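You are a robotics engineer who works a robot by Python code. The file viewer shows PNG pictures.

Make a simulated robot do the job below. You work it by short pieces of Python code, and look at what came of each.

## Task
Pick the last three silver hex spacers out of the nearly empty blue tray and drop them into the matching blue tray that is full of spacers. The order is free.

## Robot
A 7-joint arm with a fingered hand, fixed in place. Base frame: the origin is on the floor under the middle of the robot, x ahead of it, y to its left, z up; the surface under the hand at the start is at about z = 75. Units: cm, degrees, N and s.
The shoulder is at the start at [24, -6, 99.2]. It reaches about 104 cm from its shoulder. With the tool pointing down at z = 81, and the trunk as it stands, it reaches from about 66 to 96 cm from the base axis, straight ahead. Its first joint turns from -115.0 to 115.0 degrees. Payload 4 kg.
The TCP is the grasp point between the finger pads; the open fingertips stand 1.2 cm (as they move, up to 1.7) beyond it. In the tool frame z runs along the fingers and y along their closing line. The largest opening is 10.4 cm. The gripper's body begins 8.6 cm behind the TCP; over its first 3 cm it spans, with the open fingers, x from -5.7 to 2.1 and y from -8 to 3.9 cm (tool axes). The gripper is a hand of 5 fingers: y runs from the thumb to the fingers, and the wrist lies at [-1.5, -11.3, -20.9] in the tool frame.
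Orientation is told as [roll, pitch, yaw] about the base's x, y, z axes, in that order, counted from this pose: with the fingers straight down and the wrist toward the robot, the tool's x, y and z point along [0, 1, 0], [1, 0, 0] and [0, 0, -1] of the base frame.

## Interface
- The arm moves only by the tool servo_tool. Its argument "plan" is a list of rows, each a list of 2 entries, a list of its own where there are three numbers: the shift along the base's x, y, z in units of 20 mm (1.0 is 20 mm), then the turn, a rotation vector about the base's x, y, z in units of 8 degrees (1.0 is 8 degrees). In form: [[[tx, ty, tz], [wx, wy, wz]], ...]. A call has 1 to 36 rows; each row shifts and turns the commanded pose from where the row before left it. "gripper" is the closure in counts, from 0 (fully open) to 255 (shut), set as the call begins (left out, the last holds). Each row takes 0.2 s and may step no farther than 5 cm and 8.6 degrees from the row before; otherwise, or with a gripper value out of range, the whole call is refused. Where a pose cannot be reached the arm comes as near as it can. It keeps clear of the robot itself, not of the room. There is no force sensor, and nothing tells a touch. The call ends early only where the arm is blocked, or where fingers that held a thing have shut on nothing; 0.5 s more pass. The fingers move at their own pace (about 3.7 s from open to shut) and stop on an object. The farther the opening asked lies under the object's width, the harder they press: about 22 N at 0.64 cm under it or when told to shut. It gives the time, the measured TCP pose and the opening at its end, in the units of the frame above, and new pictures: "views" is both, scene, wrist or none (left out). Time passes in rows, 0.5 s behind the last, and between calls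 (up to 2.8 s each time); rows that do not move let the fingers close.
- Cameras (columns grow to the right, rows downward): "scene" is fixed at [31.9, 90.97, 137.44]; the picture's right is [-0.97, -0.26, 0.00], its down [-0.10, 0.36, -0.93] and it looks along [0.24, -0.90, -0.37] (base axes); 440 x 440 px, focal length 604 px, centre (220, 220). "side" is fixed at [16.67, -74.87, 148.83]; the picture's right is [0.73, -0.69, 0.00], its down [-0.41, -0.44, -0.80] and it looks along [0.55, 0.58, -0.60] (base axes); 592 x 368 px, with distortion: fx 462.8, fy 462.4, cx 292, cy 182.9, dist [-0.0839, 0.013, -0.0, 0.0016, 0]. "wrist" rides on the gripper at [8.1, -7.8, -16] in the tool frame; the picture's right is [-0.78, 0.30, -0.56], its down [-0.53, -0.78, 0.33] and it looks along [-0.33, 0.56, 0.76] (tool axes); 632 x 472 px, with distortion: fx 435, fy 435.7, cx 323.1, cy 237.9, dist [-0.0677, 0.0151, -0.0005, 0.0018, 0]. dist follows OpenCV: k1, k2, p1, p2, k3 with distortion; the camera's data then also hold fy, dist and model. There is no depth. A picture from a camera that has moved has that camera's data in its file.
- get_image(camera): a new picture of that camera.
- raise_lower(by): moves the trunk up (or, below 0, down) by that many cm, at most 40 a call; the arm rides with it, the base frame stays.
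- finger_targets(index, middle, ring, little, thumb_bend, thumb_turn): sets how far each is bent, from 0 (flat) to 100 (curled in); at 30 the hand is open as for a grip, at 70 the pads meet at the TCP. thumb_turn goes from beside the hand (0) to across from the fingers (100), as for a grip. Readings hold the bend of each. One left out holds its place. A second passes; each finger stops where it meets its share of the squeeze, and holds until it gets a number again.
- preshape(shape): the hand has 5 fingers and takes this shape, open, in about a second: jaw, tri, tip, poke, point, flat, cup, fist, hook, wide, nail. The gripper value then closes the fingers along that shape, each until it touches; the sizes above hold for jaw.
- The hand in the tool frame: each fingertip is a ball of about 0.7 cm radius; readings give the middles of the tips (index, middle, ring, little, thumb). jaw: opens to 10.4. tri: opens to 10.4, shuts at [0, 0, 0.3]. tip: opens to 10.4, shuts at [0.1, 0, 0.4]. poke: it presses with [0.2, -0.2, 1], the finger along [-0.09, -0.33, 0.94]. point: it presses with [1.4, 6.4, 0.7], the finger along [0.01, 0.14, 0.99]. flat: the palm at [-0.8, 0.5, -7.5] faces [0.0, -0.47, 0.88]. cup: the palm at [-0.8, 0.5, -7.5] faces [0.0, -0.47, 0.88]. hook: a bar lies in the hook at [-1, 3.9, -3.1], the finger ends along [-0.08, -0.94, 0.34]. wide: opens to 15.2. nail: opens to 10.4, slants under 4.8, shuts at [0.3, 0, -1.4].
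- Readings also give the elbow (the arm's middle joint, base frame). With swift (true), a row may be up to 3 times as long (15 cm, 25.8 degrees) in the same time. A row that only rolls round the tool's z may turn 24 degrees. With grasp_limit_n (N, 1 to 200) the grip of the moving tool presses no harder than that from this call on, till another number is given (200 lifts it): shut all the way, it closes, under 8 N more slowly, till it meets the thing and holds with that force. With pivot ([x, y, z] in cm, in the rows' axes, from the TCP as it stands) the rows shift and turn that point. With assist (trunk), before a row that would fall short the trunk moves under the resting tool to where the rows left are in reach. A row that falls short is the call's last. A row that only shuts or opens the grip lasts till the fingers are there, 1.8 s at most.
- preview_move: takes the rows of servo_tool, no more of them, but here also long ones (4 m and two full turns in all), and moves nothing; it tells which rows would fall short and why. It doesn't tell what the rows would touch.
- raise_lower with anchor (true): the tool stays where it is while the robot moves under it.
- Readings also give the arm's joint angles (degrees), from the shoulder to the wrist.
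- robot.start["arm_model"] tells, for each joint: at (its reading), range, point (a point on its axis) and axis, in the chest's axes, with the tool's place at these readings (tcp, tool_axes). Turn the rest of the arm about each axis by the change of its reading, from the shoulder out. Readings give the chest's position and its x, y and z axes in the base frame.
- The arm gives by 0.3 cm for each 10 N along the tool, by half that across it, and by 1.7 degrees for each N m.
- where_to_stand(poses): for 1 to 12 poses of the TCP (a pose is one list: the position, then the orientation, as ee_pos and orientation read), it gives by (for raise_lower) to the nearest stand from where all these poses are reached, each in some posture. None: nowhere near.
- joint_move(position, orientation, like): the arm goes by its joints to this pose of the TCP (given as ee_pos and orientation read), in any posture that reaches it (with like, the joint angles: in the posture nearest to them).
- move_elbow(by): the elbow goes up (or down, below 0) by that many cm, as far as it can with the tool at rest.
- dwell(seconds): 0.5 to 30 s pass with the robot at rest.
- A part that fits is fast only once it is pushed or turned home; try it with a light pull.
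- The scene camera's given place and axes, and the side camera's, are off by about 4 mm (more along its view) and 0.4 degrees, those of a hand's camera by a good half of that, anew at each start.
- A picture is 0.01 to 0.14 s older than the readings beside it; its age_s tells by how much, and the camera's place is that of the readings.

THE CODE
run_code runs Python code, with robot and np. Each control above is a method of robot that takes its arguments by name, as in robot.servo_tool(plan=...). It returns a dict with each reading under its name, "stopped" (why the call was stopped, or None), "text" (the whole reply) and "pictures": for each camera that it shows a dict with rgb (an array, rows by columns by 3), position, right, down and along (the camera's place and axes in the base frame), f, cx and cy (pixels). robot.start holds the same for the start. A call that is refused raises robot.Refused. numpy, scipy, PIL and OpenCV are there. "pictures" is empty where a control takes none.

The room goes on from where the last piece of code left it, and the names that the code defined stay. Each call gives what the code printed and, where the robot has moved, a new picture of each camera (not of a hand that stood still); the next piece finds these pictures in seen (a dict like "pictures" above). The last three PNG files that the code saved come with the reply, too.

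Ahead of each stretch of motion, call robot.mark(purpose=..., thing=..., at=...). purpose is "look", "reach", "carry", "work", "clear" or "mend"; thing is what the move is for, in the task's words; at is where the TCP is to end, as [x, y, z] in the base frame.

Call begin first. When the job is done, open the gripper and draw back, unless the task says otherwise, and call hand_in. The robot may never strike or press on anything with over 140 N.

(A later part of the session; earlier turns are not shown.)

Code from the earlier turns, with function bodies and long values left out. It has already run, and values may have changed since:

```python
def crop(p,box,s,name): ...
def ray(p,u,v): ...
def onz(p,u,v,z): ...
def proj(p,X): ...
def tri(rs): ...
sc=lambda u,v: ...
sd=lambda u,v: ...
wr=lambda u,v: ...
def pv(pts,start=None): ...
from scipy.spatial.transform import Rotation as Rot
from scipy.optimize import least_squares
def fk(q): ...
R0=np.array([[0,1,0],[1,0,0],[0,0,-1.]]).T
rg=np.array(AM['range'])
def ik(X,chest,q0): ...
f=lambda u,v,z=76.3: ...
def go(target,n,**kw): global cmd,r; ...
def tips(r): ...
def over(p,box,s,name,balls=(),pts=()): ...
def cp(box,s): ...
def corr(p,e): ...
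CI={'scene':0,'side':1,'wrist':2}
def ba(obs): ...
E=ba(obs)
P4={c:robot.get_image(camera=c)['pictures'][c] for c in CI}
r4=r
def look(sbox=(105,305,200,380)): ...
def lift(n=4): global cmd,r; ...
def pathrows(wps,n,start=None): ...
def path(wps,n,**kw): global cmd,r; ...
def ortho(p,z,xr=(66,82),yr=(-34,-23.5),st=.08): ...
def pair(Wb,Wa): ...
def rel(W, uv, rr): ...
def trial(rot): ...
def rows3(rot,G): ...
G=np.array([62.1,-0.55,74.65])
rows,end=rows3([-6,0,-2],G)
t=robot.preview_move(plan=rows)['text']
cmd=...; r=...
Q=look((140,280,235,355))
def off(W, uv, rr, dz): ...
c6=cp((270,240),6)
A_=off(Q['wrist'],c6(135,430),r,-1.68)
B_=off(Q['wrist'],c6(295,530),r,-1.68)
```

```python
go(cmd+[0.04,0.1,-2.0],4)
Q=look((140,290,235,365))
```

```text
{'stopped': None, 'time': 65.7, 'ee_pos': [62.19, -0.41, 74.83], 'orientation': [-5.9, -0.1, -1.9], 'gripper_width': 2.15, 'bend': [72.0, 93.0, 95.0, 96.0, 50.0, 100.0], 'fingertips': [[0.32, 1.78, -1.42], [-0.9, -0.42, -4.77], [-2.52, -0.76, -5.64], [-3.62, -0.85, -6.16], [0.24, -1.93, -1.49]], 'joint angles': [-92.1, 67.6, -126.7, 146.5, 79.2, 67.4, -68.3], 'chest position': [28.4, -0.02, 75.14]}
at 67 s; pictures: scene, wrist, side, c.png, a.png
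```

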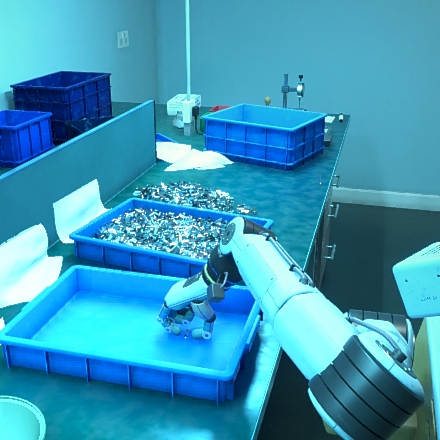

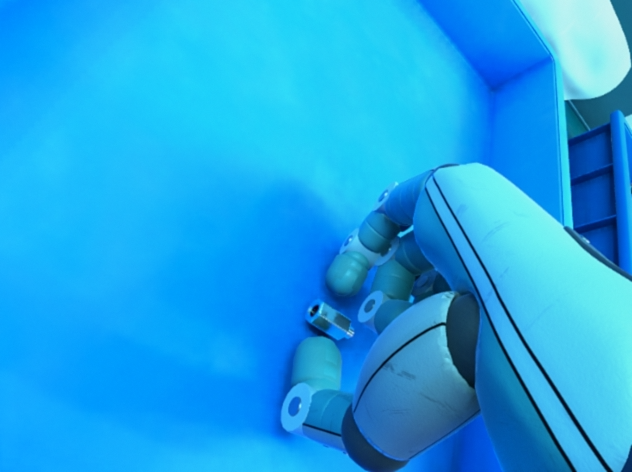

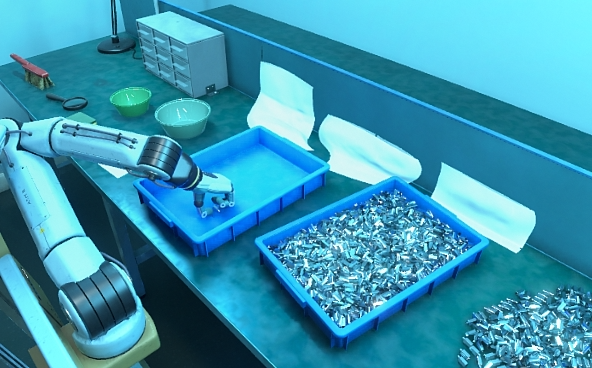

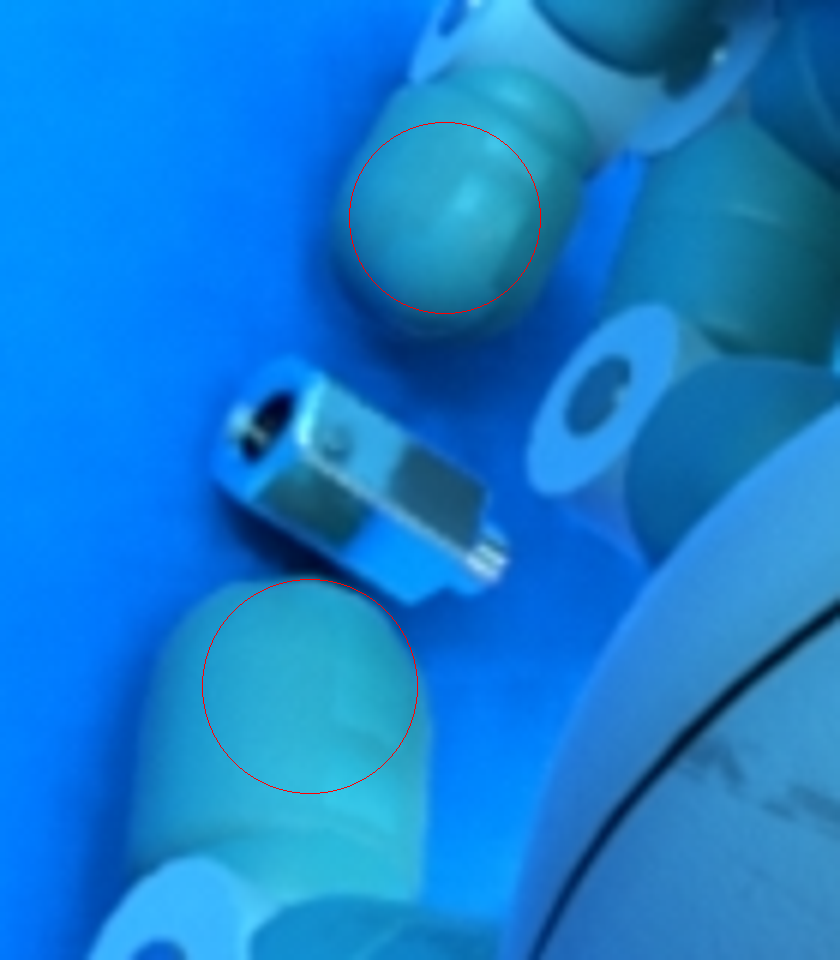

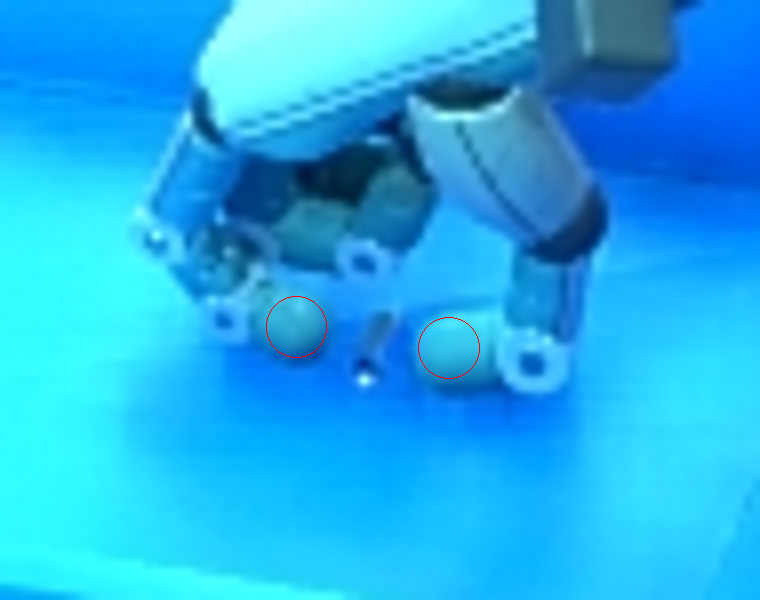

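```python
for q,ch in (([-32.5,-6.6,-11.0,137.6,-45.9,19.3,61.1],[28.4,-.06,75.13]),([-32.1,-6.1,-10.5,137.85,-47.4,18.85,62.8],[28.4,-.06,75.14]),([-91.1,28.35,-99.3,131.8,69.6,29.55,-56.0],[28.4,-.04,75.12]),([-92.2,67.0,-129.6,144.6,76.1,68.9,-67.0],r['chest position']),(r['joint angles'],r['chest position'])):
    p,R,_=fk(q);print(p+ch,p+ch+R@[.28,1.8,-1.42])
print(off(Q['wrist'],c6(395,465),r,.2))
print(robot.preview_move(plan=[[[0,0,-.075],[0,0,0]]])['text'])
```

```text
[67.86  6.13 75.16] [69.66  6.41 76.58]
[67.9   6.22 74.78] [69.7   6.5  76.21]
[73.82  0.86 74.85] [75.62  1.14 76.27]
[61.85 -0.44 76.85] [63.66 -0.07 78.24]
[61.98 -0.34 74.87] [63.79  0.02 76.26]
[-0.12 -0.01  0.2 ]
every row is in reach
fingertips at the last pose, as now bent (base frame): [[63.9, -0.1, 75.9], [61.6, -0.7, 79.4], [61.3, -2.2, 80.4], [61.2, -3.3, 81.1], [60.2, 0.2, 76.0]]
at 71 s; pictures: scene, wrist, side
```

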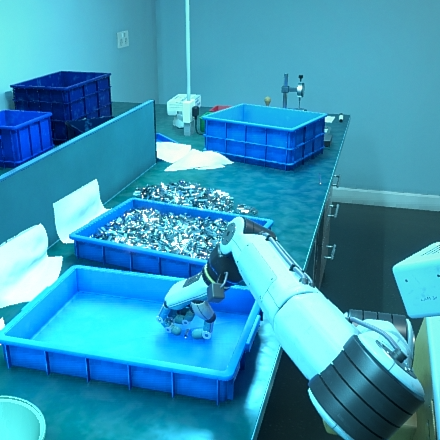

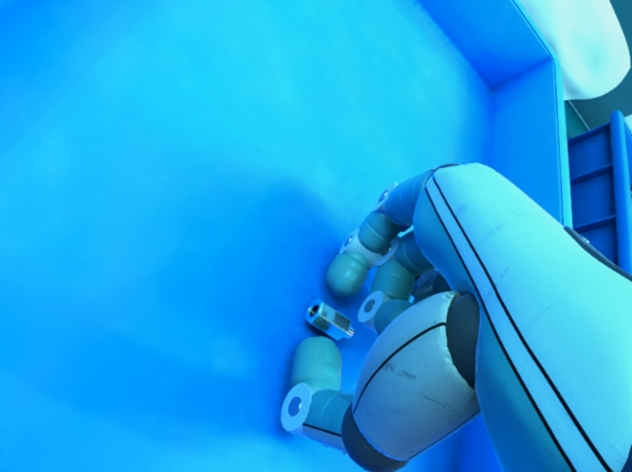

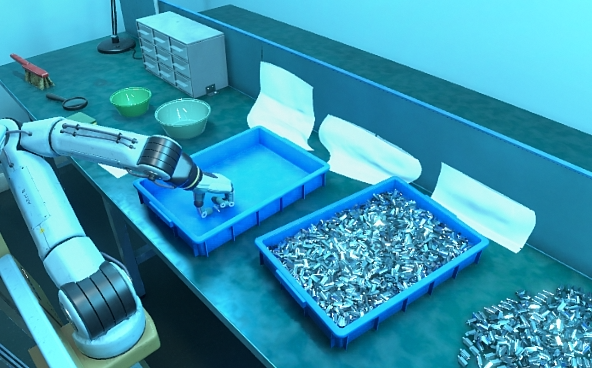

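```python
go(cmd+[-0.03,0,-0.1],1)
go(cmd,1,gripper=255,grasp_limit_n=5)
if 0.5<r['gripper_width']<1.3:
    robot.mark(purpose="carry",thing="third silver hex spacer",at=[73.5,-36,81.1])
    lift(3)
Q=look((140,280,235,355))
```

```text
{'stopped': None, 'time': 74.7, 'ee_pos': [62.17, -0.4, 74.86], 'orientation': [-5.8, -0.2, -1.9], 'gripper_width': 2.17, 'bend': [72.0, 93.0, 95.0, 96.0, 50.0, 100.0], 'fingertips': [[0.25, 1.79, -1.39], [-0.9, -0.42, -4.77], [-2.52, -0.76, -5.64], [-3.62, -0.85, -6.16], [0.24, -1.93, -1.49]], 'joint angles': [-92.2, 67.6, -126.8, 146.5, 79.2, 67.3, -68.3], 'chest position': [28.39, -0.02, 75.15]}
{'stopped': None, 'time': 76.7, 'ee_pos': [62.19, -0.39, 74.79], 'orientation': [-5.8, -0.2, -1.9], 'gripper_width': 0.84, 'bend': [75.0, 97.0, 98.0, 99.0, 50.0, 100.0], 'fingertips': [[0.44, 1.0, -1.61], [-0.78, -0.34, -5.31], [-2.48, -0.77, -6.01], [-3.58, -0.65, -6.56], [0.33, -1.3, -1.58]], 'joint angles': [-92.2, 67.6, -126.7, 146.6, 79.3, 67.3, -68.3], 'chest position': [28.4, -0.02, 75.14]}
{'stopped': None, 'time': 78.1, 'ee_pos': [62.16, -0.34, 77.07], 'orientation': [-5.9, -0.2, -1.9], 'gripper_width': 0.68, 'fingertips': [[0.4, 0.83, -1.37], [-0.79, -0.28, -5.62], [-2.51, -0.55, -6.37], [-3.71, -0.58, -6.95], [0.21, -1.19, -1.62]], 'joint angles': [-92.1, 66.9, -129.8, 144.0, 75.7, 69.2, -66.4]}
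at 79 s; pictures: scene, wrist, side, c.png, a.png
```

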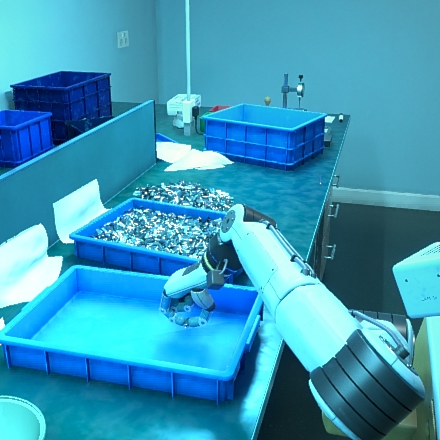

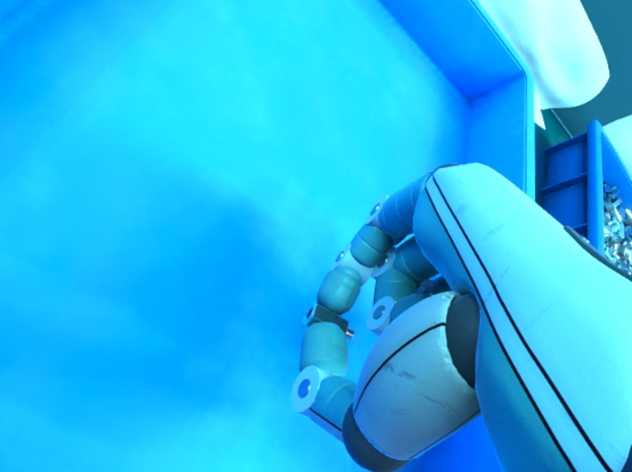

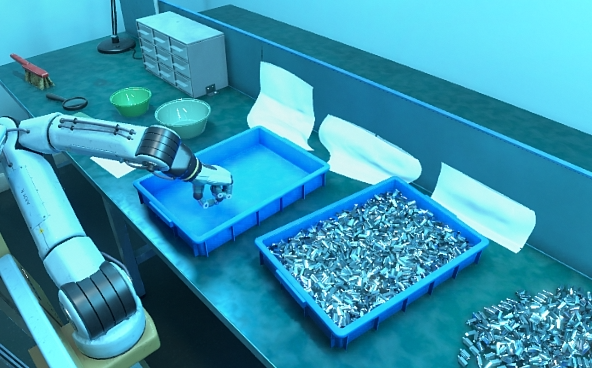

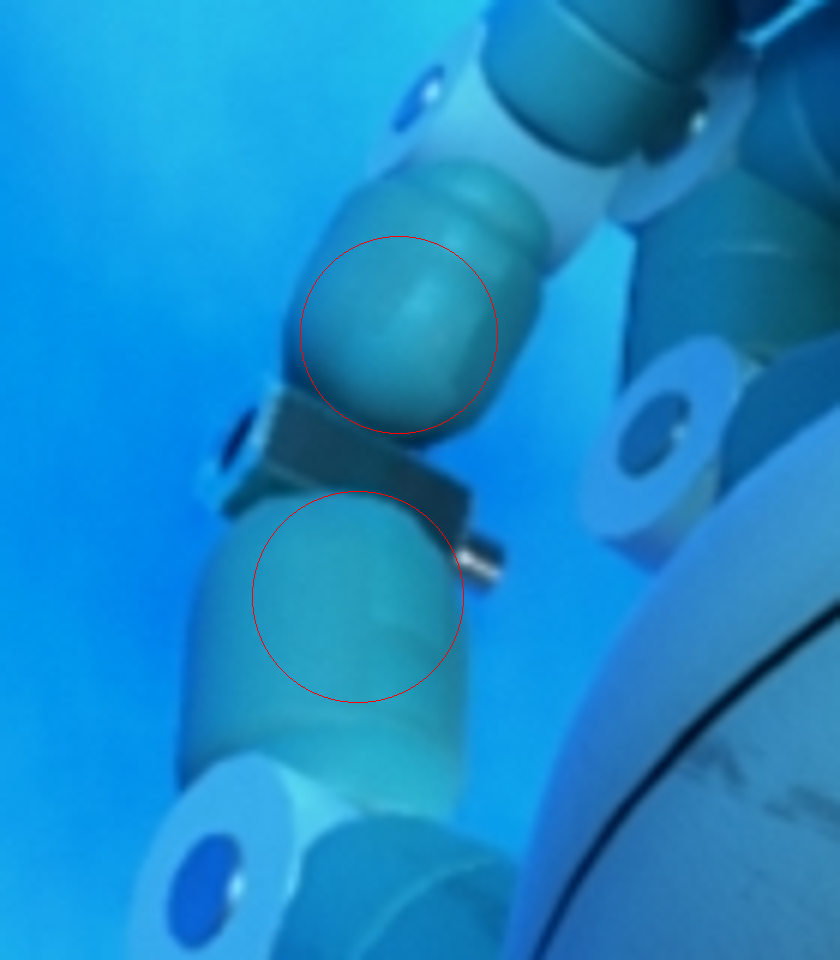

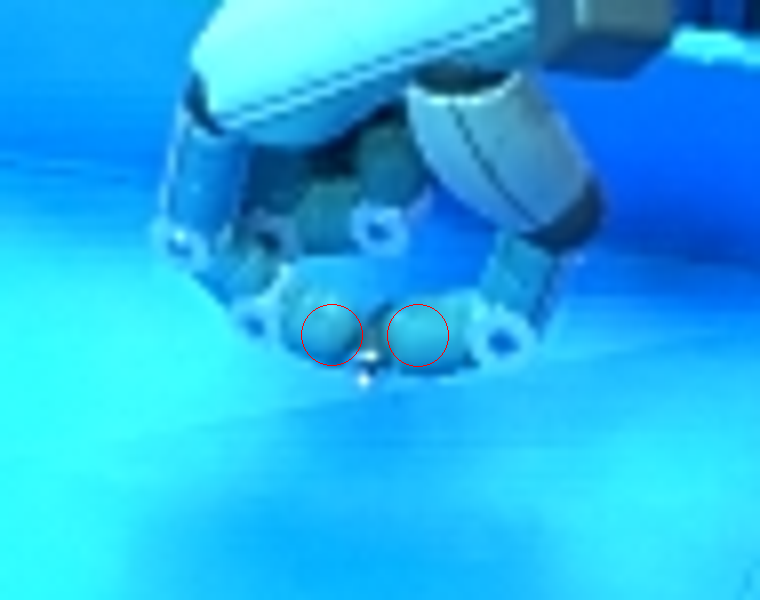

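```python
def sim(q,rows,chest,verbose=False):
    q=np.array(q,float);p,R,_=fk(q);out=[]
    for t_,w_ in rows:
        for k in range(4):
            p=p+np.array(t_)*2/4;R=Rot.from_rotvec(np.radians(np.array(w_)*8/4)).as_matrix()@R;q0=q.copy()
            def f(x):
                pp,RR,_=fk(x);return np.r_[pp-p,30*Rot.from_matrix(RR@R.T).as_rotvec(),0.01*(x-q0)]
            q=least_squares(f,np.clip(q,rg[:,0]+.01,rg[:,1]-.01),bounds=(rg[:,0],rg[:,1])).x
        J=np.array(fk(q)[2])+chest
        seg=J[1]+np.linspace(0,1,30)[:,None]*(J[3]-J[1])
        cl=min(np.min(np.hypot(np.maximum(x0-seg[:,0],0),np.maximum(seg[:,2]-z0,0))) for x0,z0 in((45,75),(49.5,81)))
        out.append((q.round(0),J[3].round(1),round(cl,1)))
    return out
ch=np.array(r['chest position'])
rows,_=pathrows([[74,-0.5,80.5],[74.6,-7,83.7],[75.8,-20,84.2],[76.7,-29.5,83.2],[77,-33,81.1]],17,start=np.array([73.9,.74,77.7]))
print('check',sim([-93.6,30.6,-105.1,129.2,64.7,34.9,-51.3],rows,ch)[-1],'real',[-16.9,21.0,-67.3,107.7,61.9,51.6,-80.1])
wps=[[63.6,-1.4,79.9],[67.3,-7.5,83.6],[71,-19,84.3],[73,-31,83.3],[73.5,-36.2,81.1]]
rows,end=pathrows(wps,20)
for o in sim(r['joint angles'],rows,ch):print(o)
pr=robot.preview_move(plan=rows);print({k:v for k,v in pr.items() if k!='pictures'})
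```

```text
check (array([-17.,  22., -69., 107.,  63.,  53., -81.]), array([ 46. ,  -4.4, 113.9]), np.float64(15.3)) real [-16.9, 21.0, -67.3, 107.7, 61.9, 51.6, -80.1]
(array([ -92.,   66., -130.,  143.,   75.,   70.,  -66.]), array([30.3, 31.8, 94.6]), np.float64(16.6))
(array([ -91.,   65., -131.,  141.,   74.,   70.,  -66.]), array([30.8, 31.5, 95.3]), np.float64(16.6))
(array([ -90.,   64., -131.,  139.,   73.,   70.,  -65.]), array([31.6, 30.9, 96.2]), np.float64(16.5))
(array([ -88.,   62., -131.,  137.,   72.,   71.,  -66.]), array([32.8, 30.1, 97.4]), np.float64(16.4))
(array([ -85.,   60., -131.,  135.,   72.,   70.,  -67.]), array([34.3, 28.8, 98.9]), np.float64(16.2))
(array([ -82.,   57., -130.,  133.,   72.,   70.,  -69.]), array([ 36.1,  27.2, 100.7]), np.float64(16.0))
(array([ -79.,   54., -128.,  131.,   72.,   69.,  -71.]), array([ 37.7,  25.6, 102.2]), np.float64(15.8))
(array([ -75.,   51., -126.,  129.,   72.,   68.,  -73.]), array([ 39.4,  23.6, 103.7]), np.float64(15.6))
(array([ -71.,   48., -124.,  128.,   72.,   67.,  -75.]), array([ 41. ,  21.4, 105.2]), np.float64(15.5))
(array([ -67.,   45., -121.,  126.,   72.,   66.,  -78.]), array([ 42.5,  19. , 106.6]), np.float64(15.3))
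(array([ -63.,   42., -118.,  124.,   72.,   65.,  -80.]), array([ 43.8,  16.5, 107.9]), np.float64(15.2))
(array([ -58.,   40., -115.,  122.,   72.,   64.,  -82.]), array([ 45. ,  14. , 108.9]), np.float64(15.1))
(array([ -53.,   37., -111.,  120.,   72.,   63.,  -83.]), array([ 46.1,  11.4, 109.8]), np.float64(15.0))
(array([ -48.,   36., -107.,  118.,   72.,   63.,  -85.]), array([ 47.1,   9. , 110.4]), np.float64(14.8))
(array([ -43.,   34., -103.,  116.,   72.,   63.,  -87.]), array([ 48. ,   6.9, 110.7]), np.float64(14.7))
(array([ -38.,   34., -100.,  114.,   73.,   63.,  -88.]), array([ 48.8,   5. , 110.9]), np.float64(14.6))
(array([-33.,  34., -96., 113.,  73.,  63., -89.]), array([ 49.7,   3.4, 110.8]), np.float64(14.4))
(array([-30.,  34., -94., 112.,  74.,  63., -91.]), array([ 50.5,   2. , 110.7]), np.float64(14.3))
(array([-27.,  34., -91., 111.,  75.,  63., -92.]), array([ 51.1,   1. , 110.5]), np.float64(14.1))
(array([-25.,  34., -90., 111.,  75.,  63., -93.]), array([ 51.6,   0.3, 110.3]), np.float64(14.0))
{'stopped': None, 'text': 'every row is in reach\nfingertips at the last pose, as now bent (base frame): [[74.3, -35.6, 82.5], [73.1, -36.3, 86.9], [72.8, -37.9, 87.8], [72.7, -39.1, 88.4], [72.2, -35.6, 82.6]]', 'every row is in reach': '', 'fingertips at the last pose, as now bent (base frame)': [[74.3, -35.6, 82.5], [73.1, -36.3, 86.9], [72.8, -37.9, 87.8], [72.7, -39.1, 88.4], [72.2, -35.6, 82.6]]}
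at 83 s; pictures: scene, wrist, side
```

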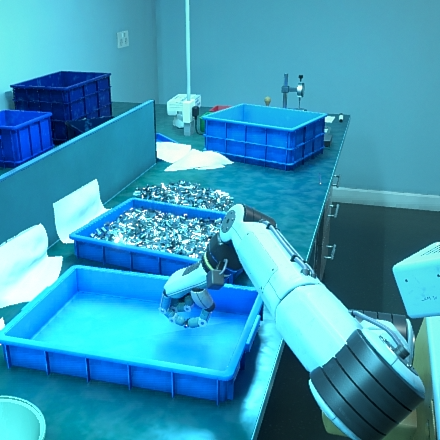

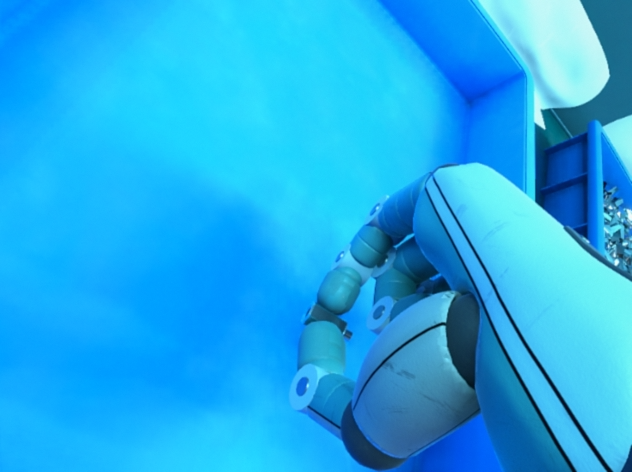

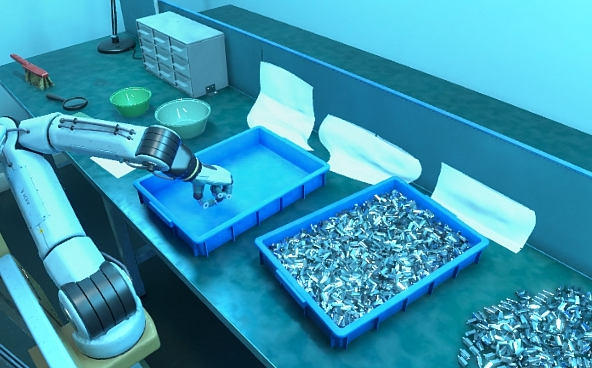

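```python
path(wps,20)
Wb=robot.get_image(camera='wrist')['pictures']['wrist']
if r['stopped'] is None and abs(r['ee_pos'][1]+36.2)<1 and r['gripper_width']>0.35:
    robot.mark(purpose="clear",thing="third silver hex spacer",at=[73.5,-36.2,81.1])
    go(cmd,1,gripper=203)
Wa=robot.get_image(camera='wrist')['pictures']['wrist']
pair(Wb,Wa)
```

```text
{'stopped': None, 'time': 89.7, 'ee_pos': [73.31, -36.22, 80.95], 'orientation': [-5.9, -0.2, -2.0], 'gripper_width': 0.58, 'fingertips': [[0.4, 0.83, -1.37], [-0.8, -0.27, -5.41], [-2.5, -0.56, -6.11], [-3.6, -0.75, -6.76], [0.22, -1.28, -1.47]], 'joint angles': [-24.6, 32.8, -88.7, 111.2, 74.4, 61.5, -92.7], 'chest position': [28.41, -0.08, 75.16]}
{'stopped': None, 'time': 92.1, 'ee_pos': [73.3, -36.22, 80.97], 'orientation': [-5.9, -0.2, -2.0], 'gripper_width': 2.08, 'bend': [72.0, 93.0, 96.0, 97.0, 50.0, 100.0], 'fingertips': [[0.19, 1.71, -1.35], [-0.82, -0.41, -4.8], [-2.55, -0.64, -5.65], [-3.61, -0.93, -6.21], [0.37, -1.75, -1.53]], 'joint angles': [-24.6, 32.8, -88.8, 111.2, 74.4, 61.5, -92.7], 'chest position': [28.41, -0.08, 75.16]}
at 93 s; pictures: scene, wrist, side, c.png
```

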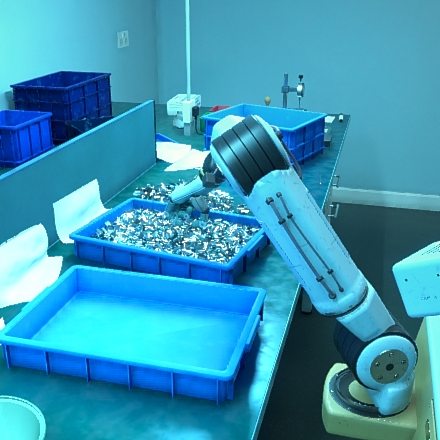

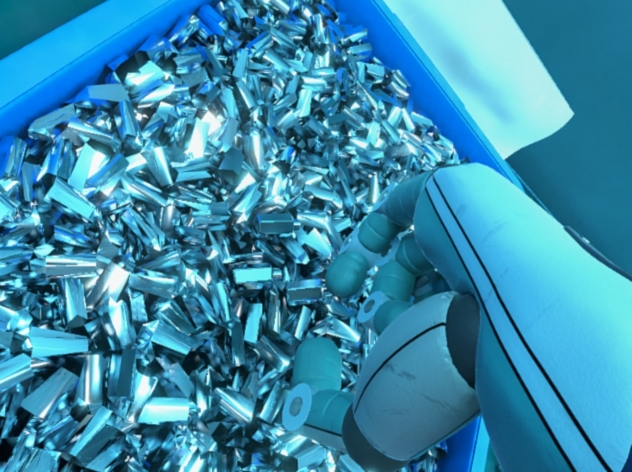

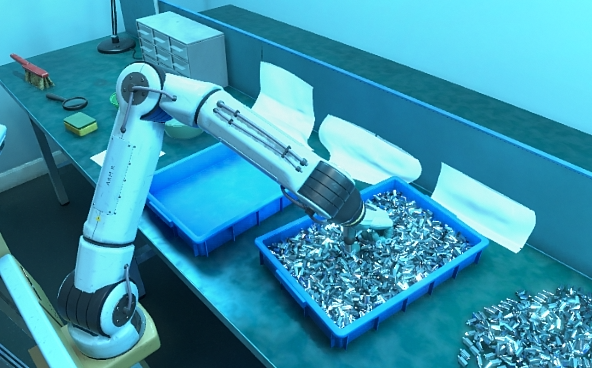

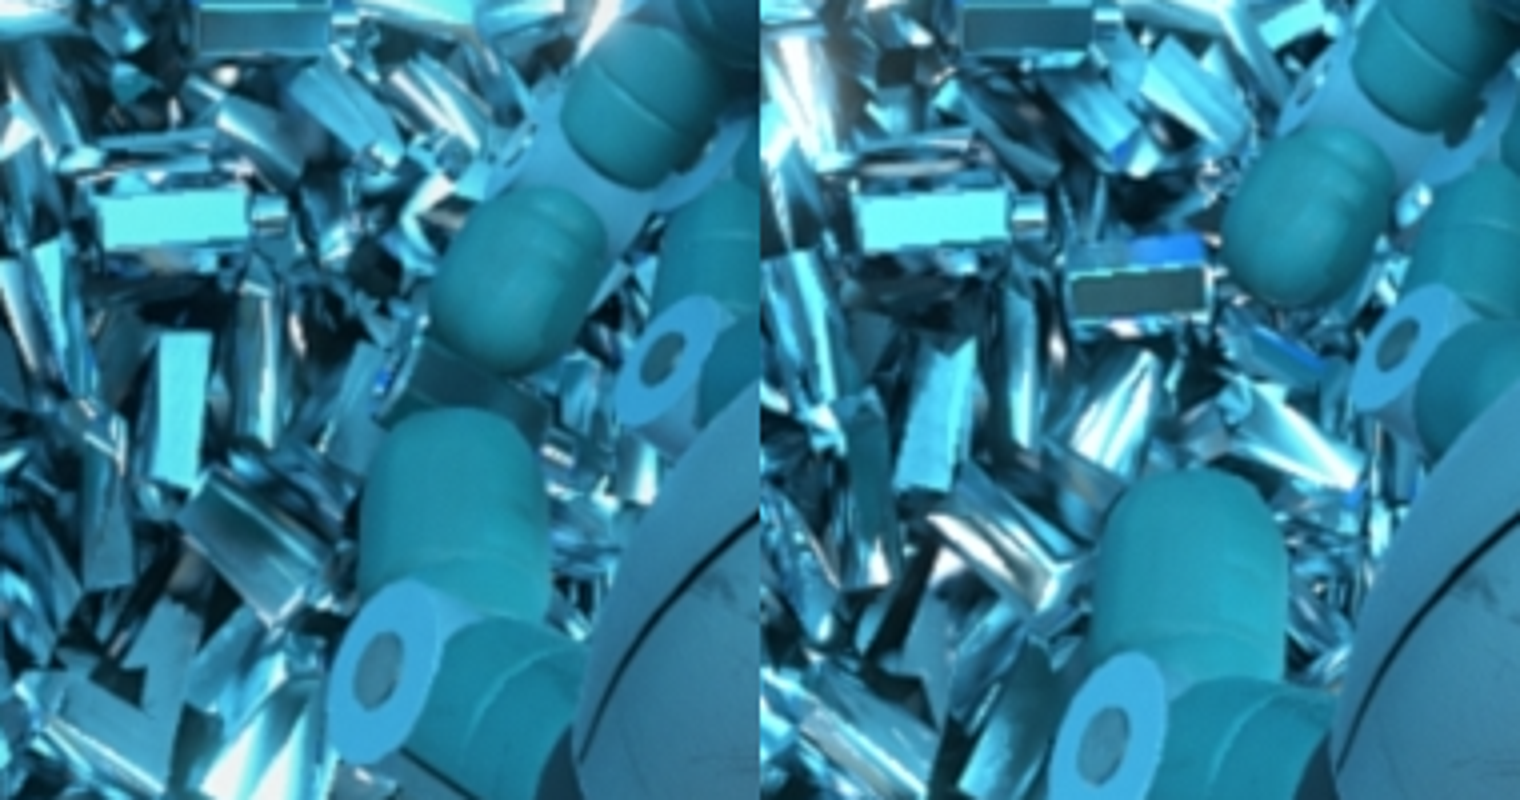

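```python
robot.mark(purpose="clear",thing="blue tray full of spacers",at=[73,-35,97])
go([73,-35,97],12,gripper=0)
F={c:robot.get_image(camera=c)['pictures'][c] for c in CI}
crop(F['scene'],(0,170,300,420),3,'a.png');crop(F['side'],(120,110,500,360),3,'b.png')
```

```text
{'stopped': None, 'time': 96.5, 'ee_pos': [72.88, -34.93, 97.04], 'orientation': [-5.9, -0.2, -2.0], 'gripper_width': 9.83, 'bend': [30.0, 93.0, 95.0, 96.0, 34.0, 97.0], 'fingertips': [[0.09, 5.78, 0.17], [-0.82, -0.41, -4.8], [-2.47, -0.68, -5.55], [-3.61, -0.93, -6.21], [-0.04, -6.0, 0.15]], 'joint angles': [-30.6, 29.4, -101.7, 93.0, 62.3, 75.7, -74.6], 'chest position': [28.42, -0.08, 75.14]}
at 98 s; pictures: scene, wrist, side, a.png, b.png
```

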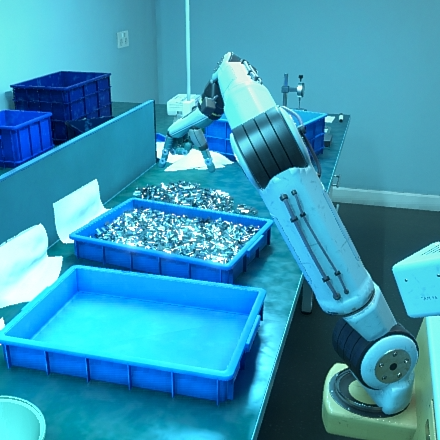

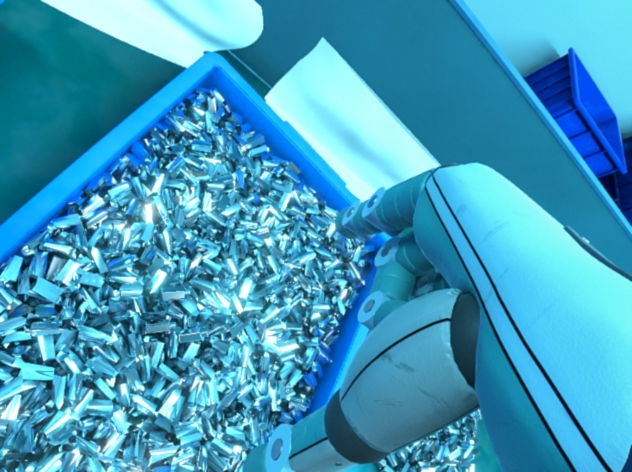

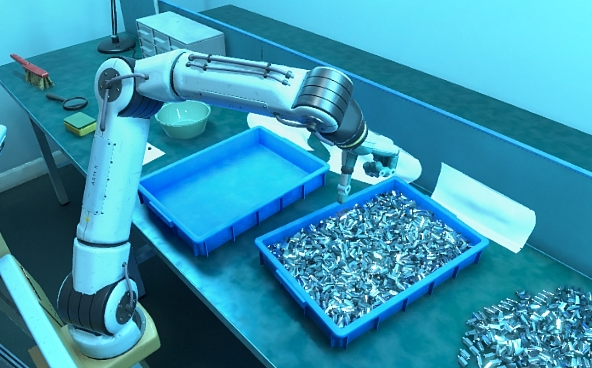

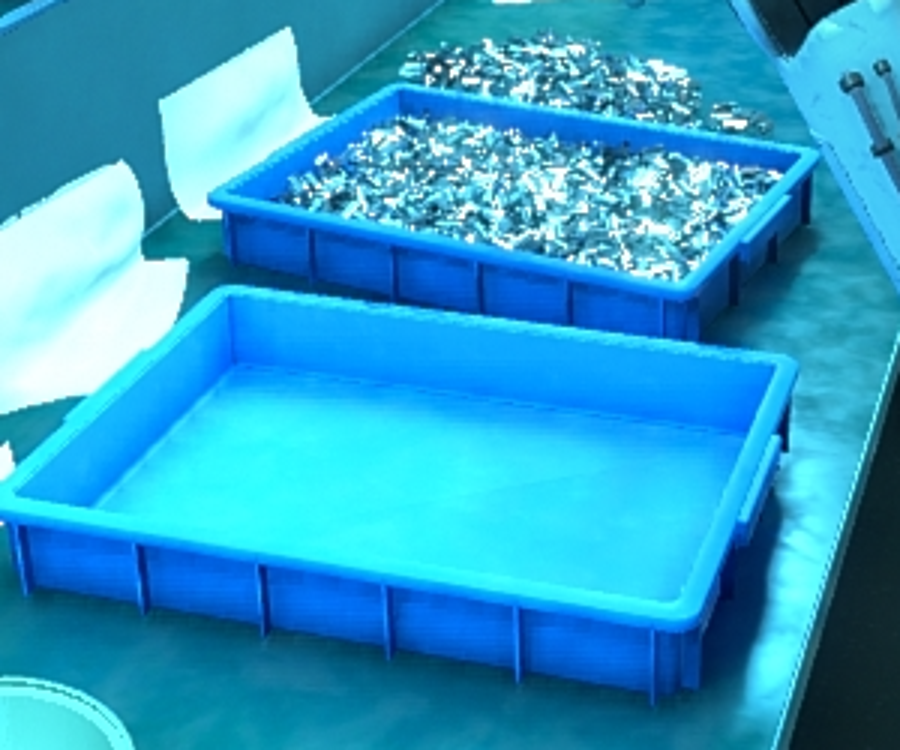

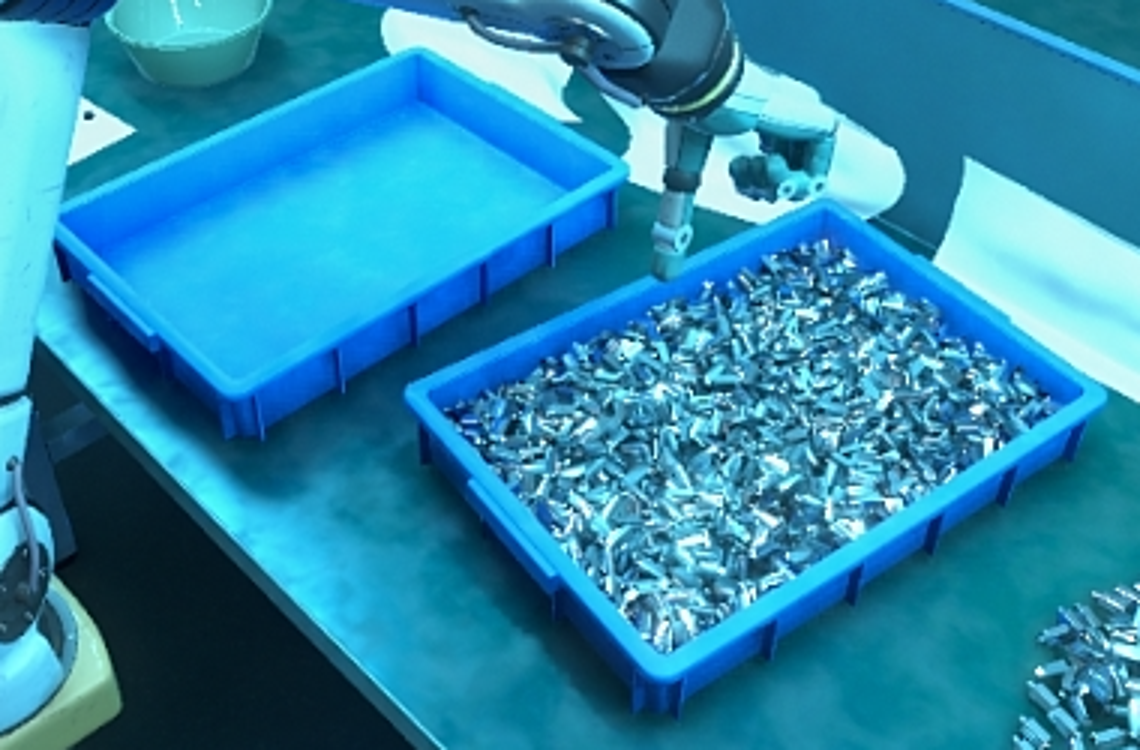

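Request:
hand_in()

```text
Handed in.
```

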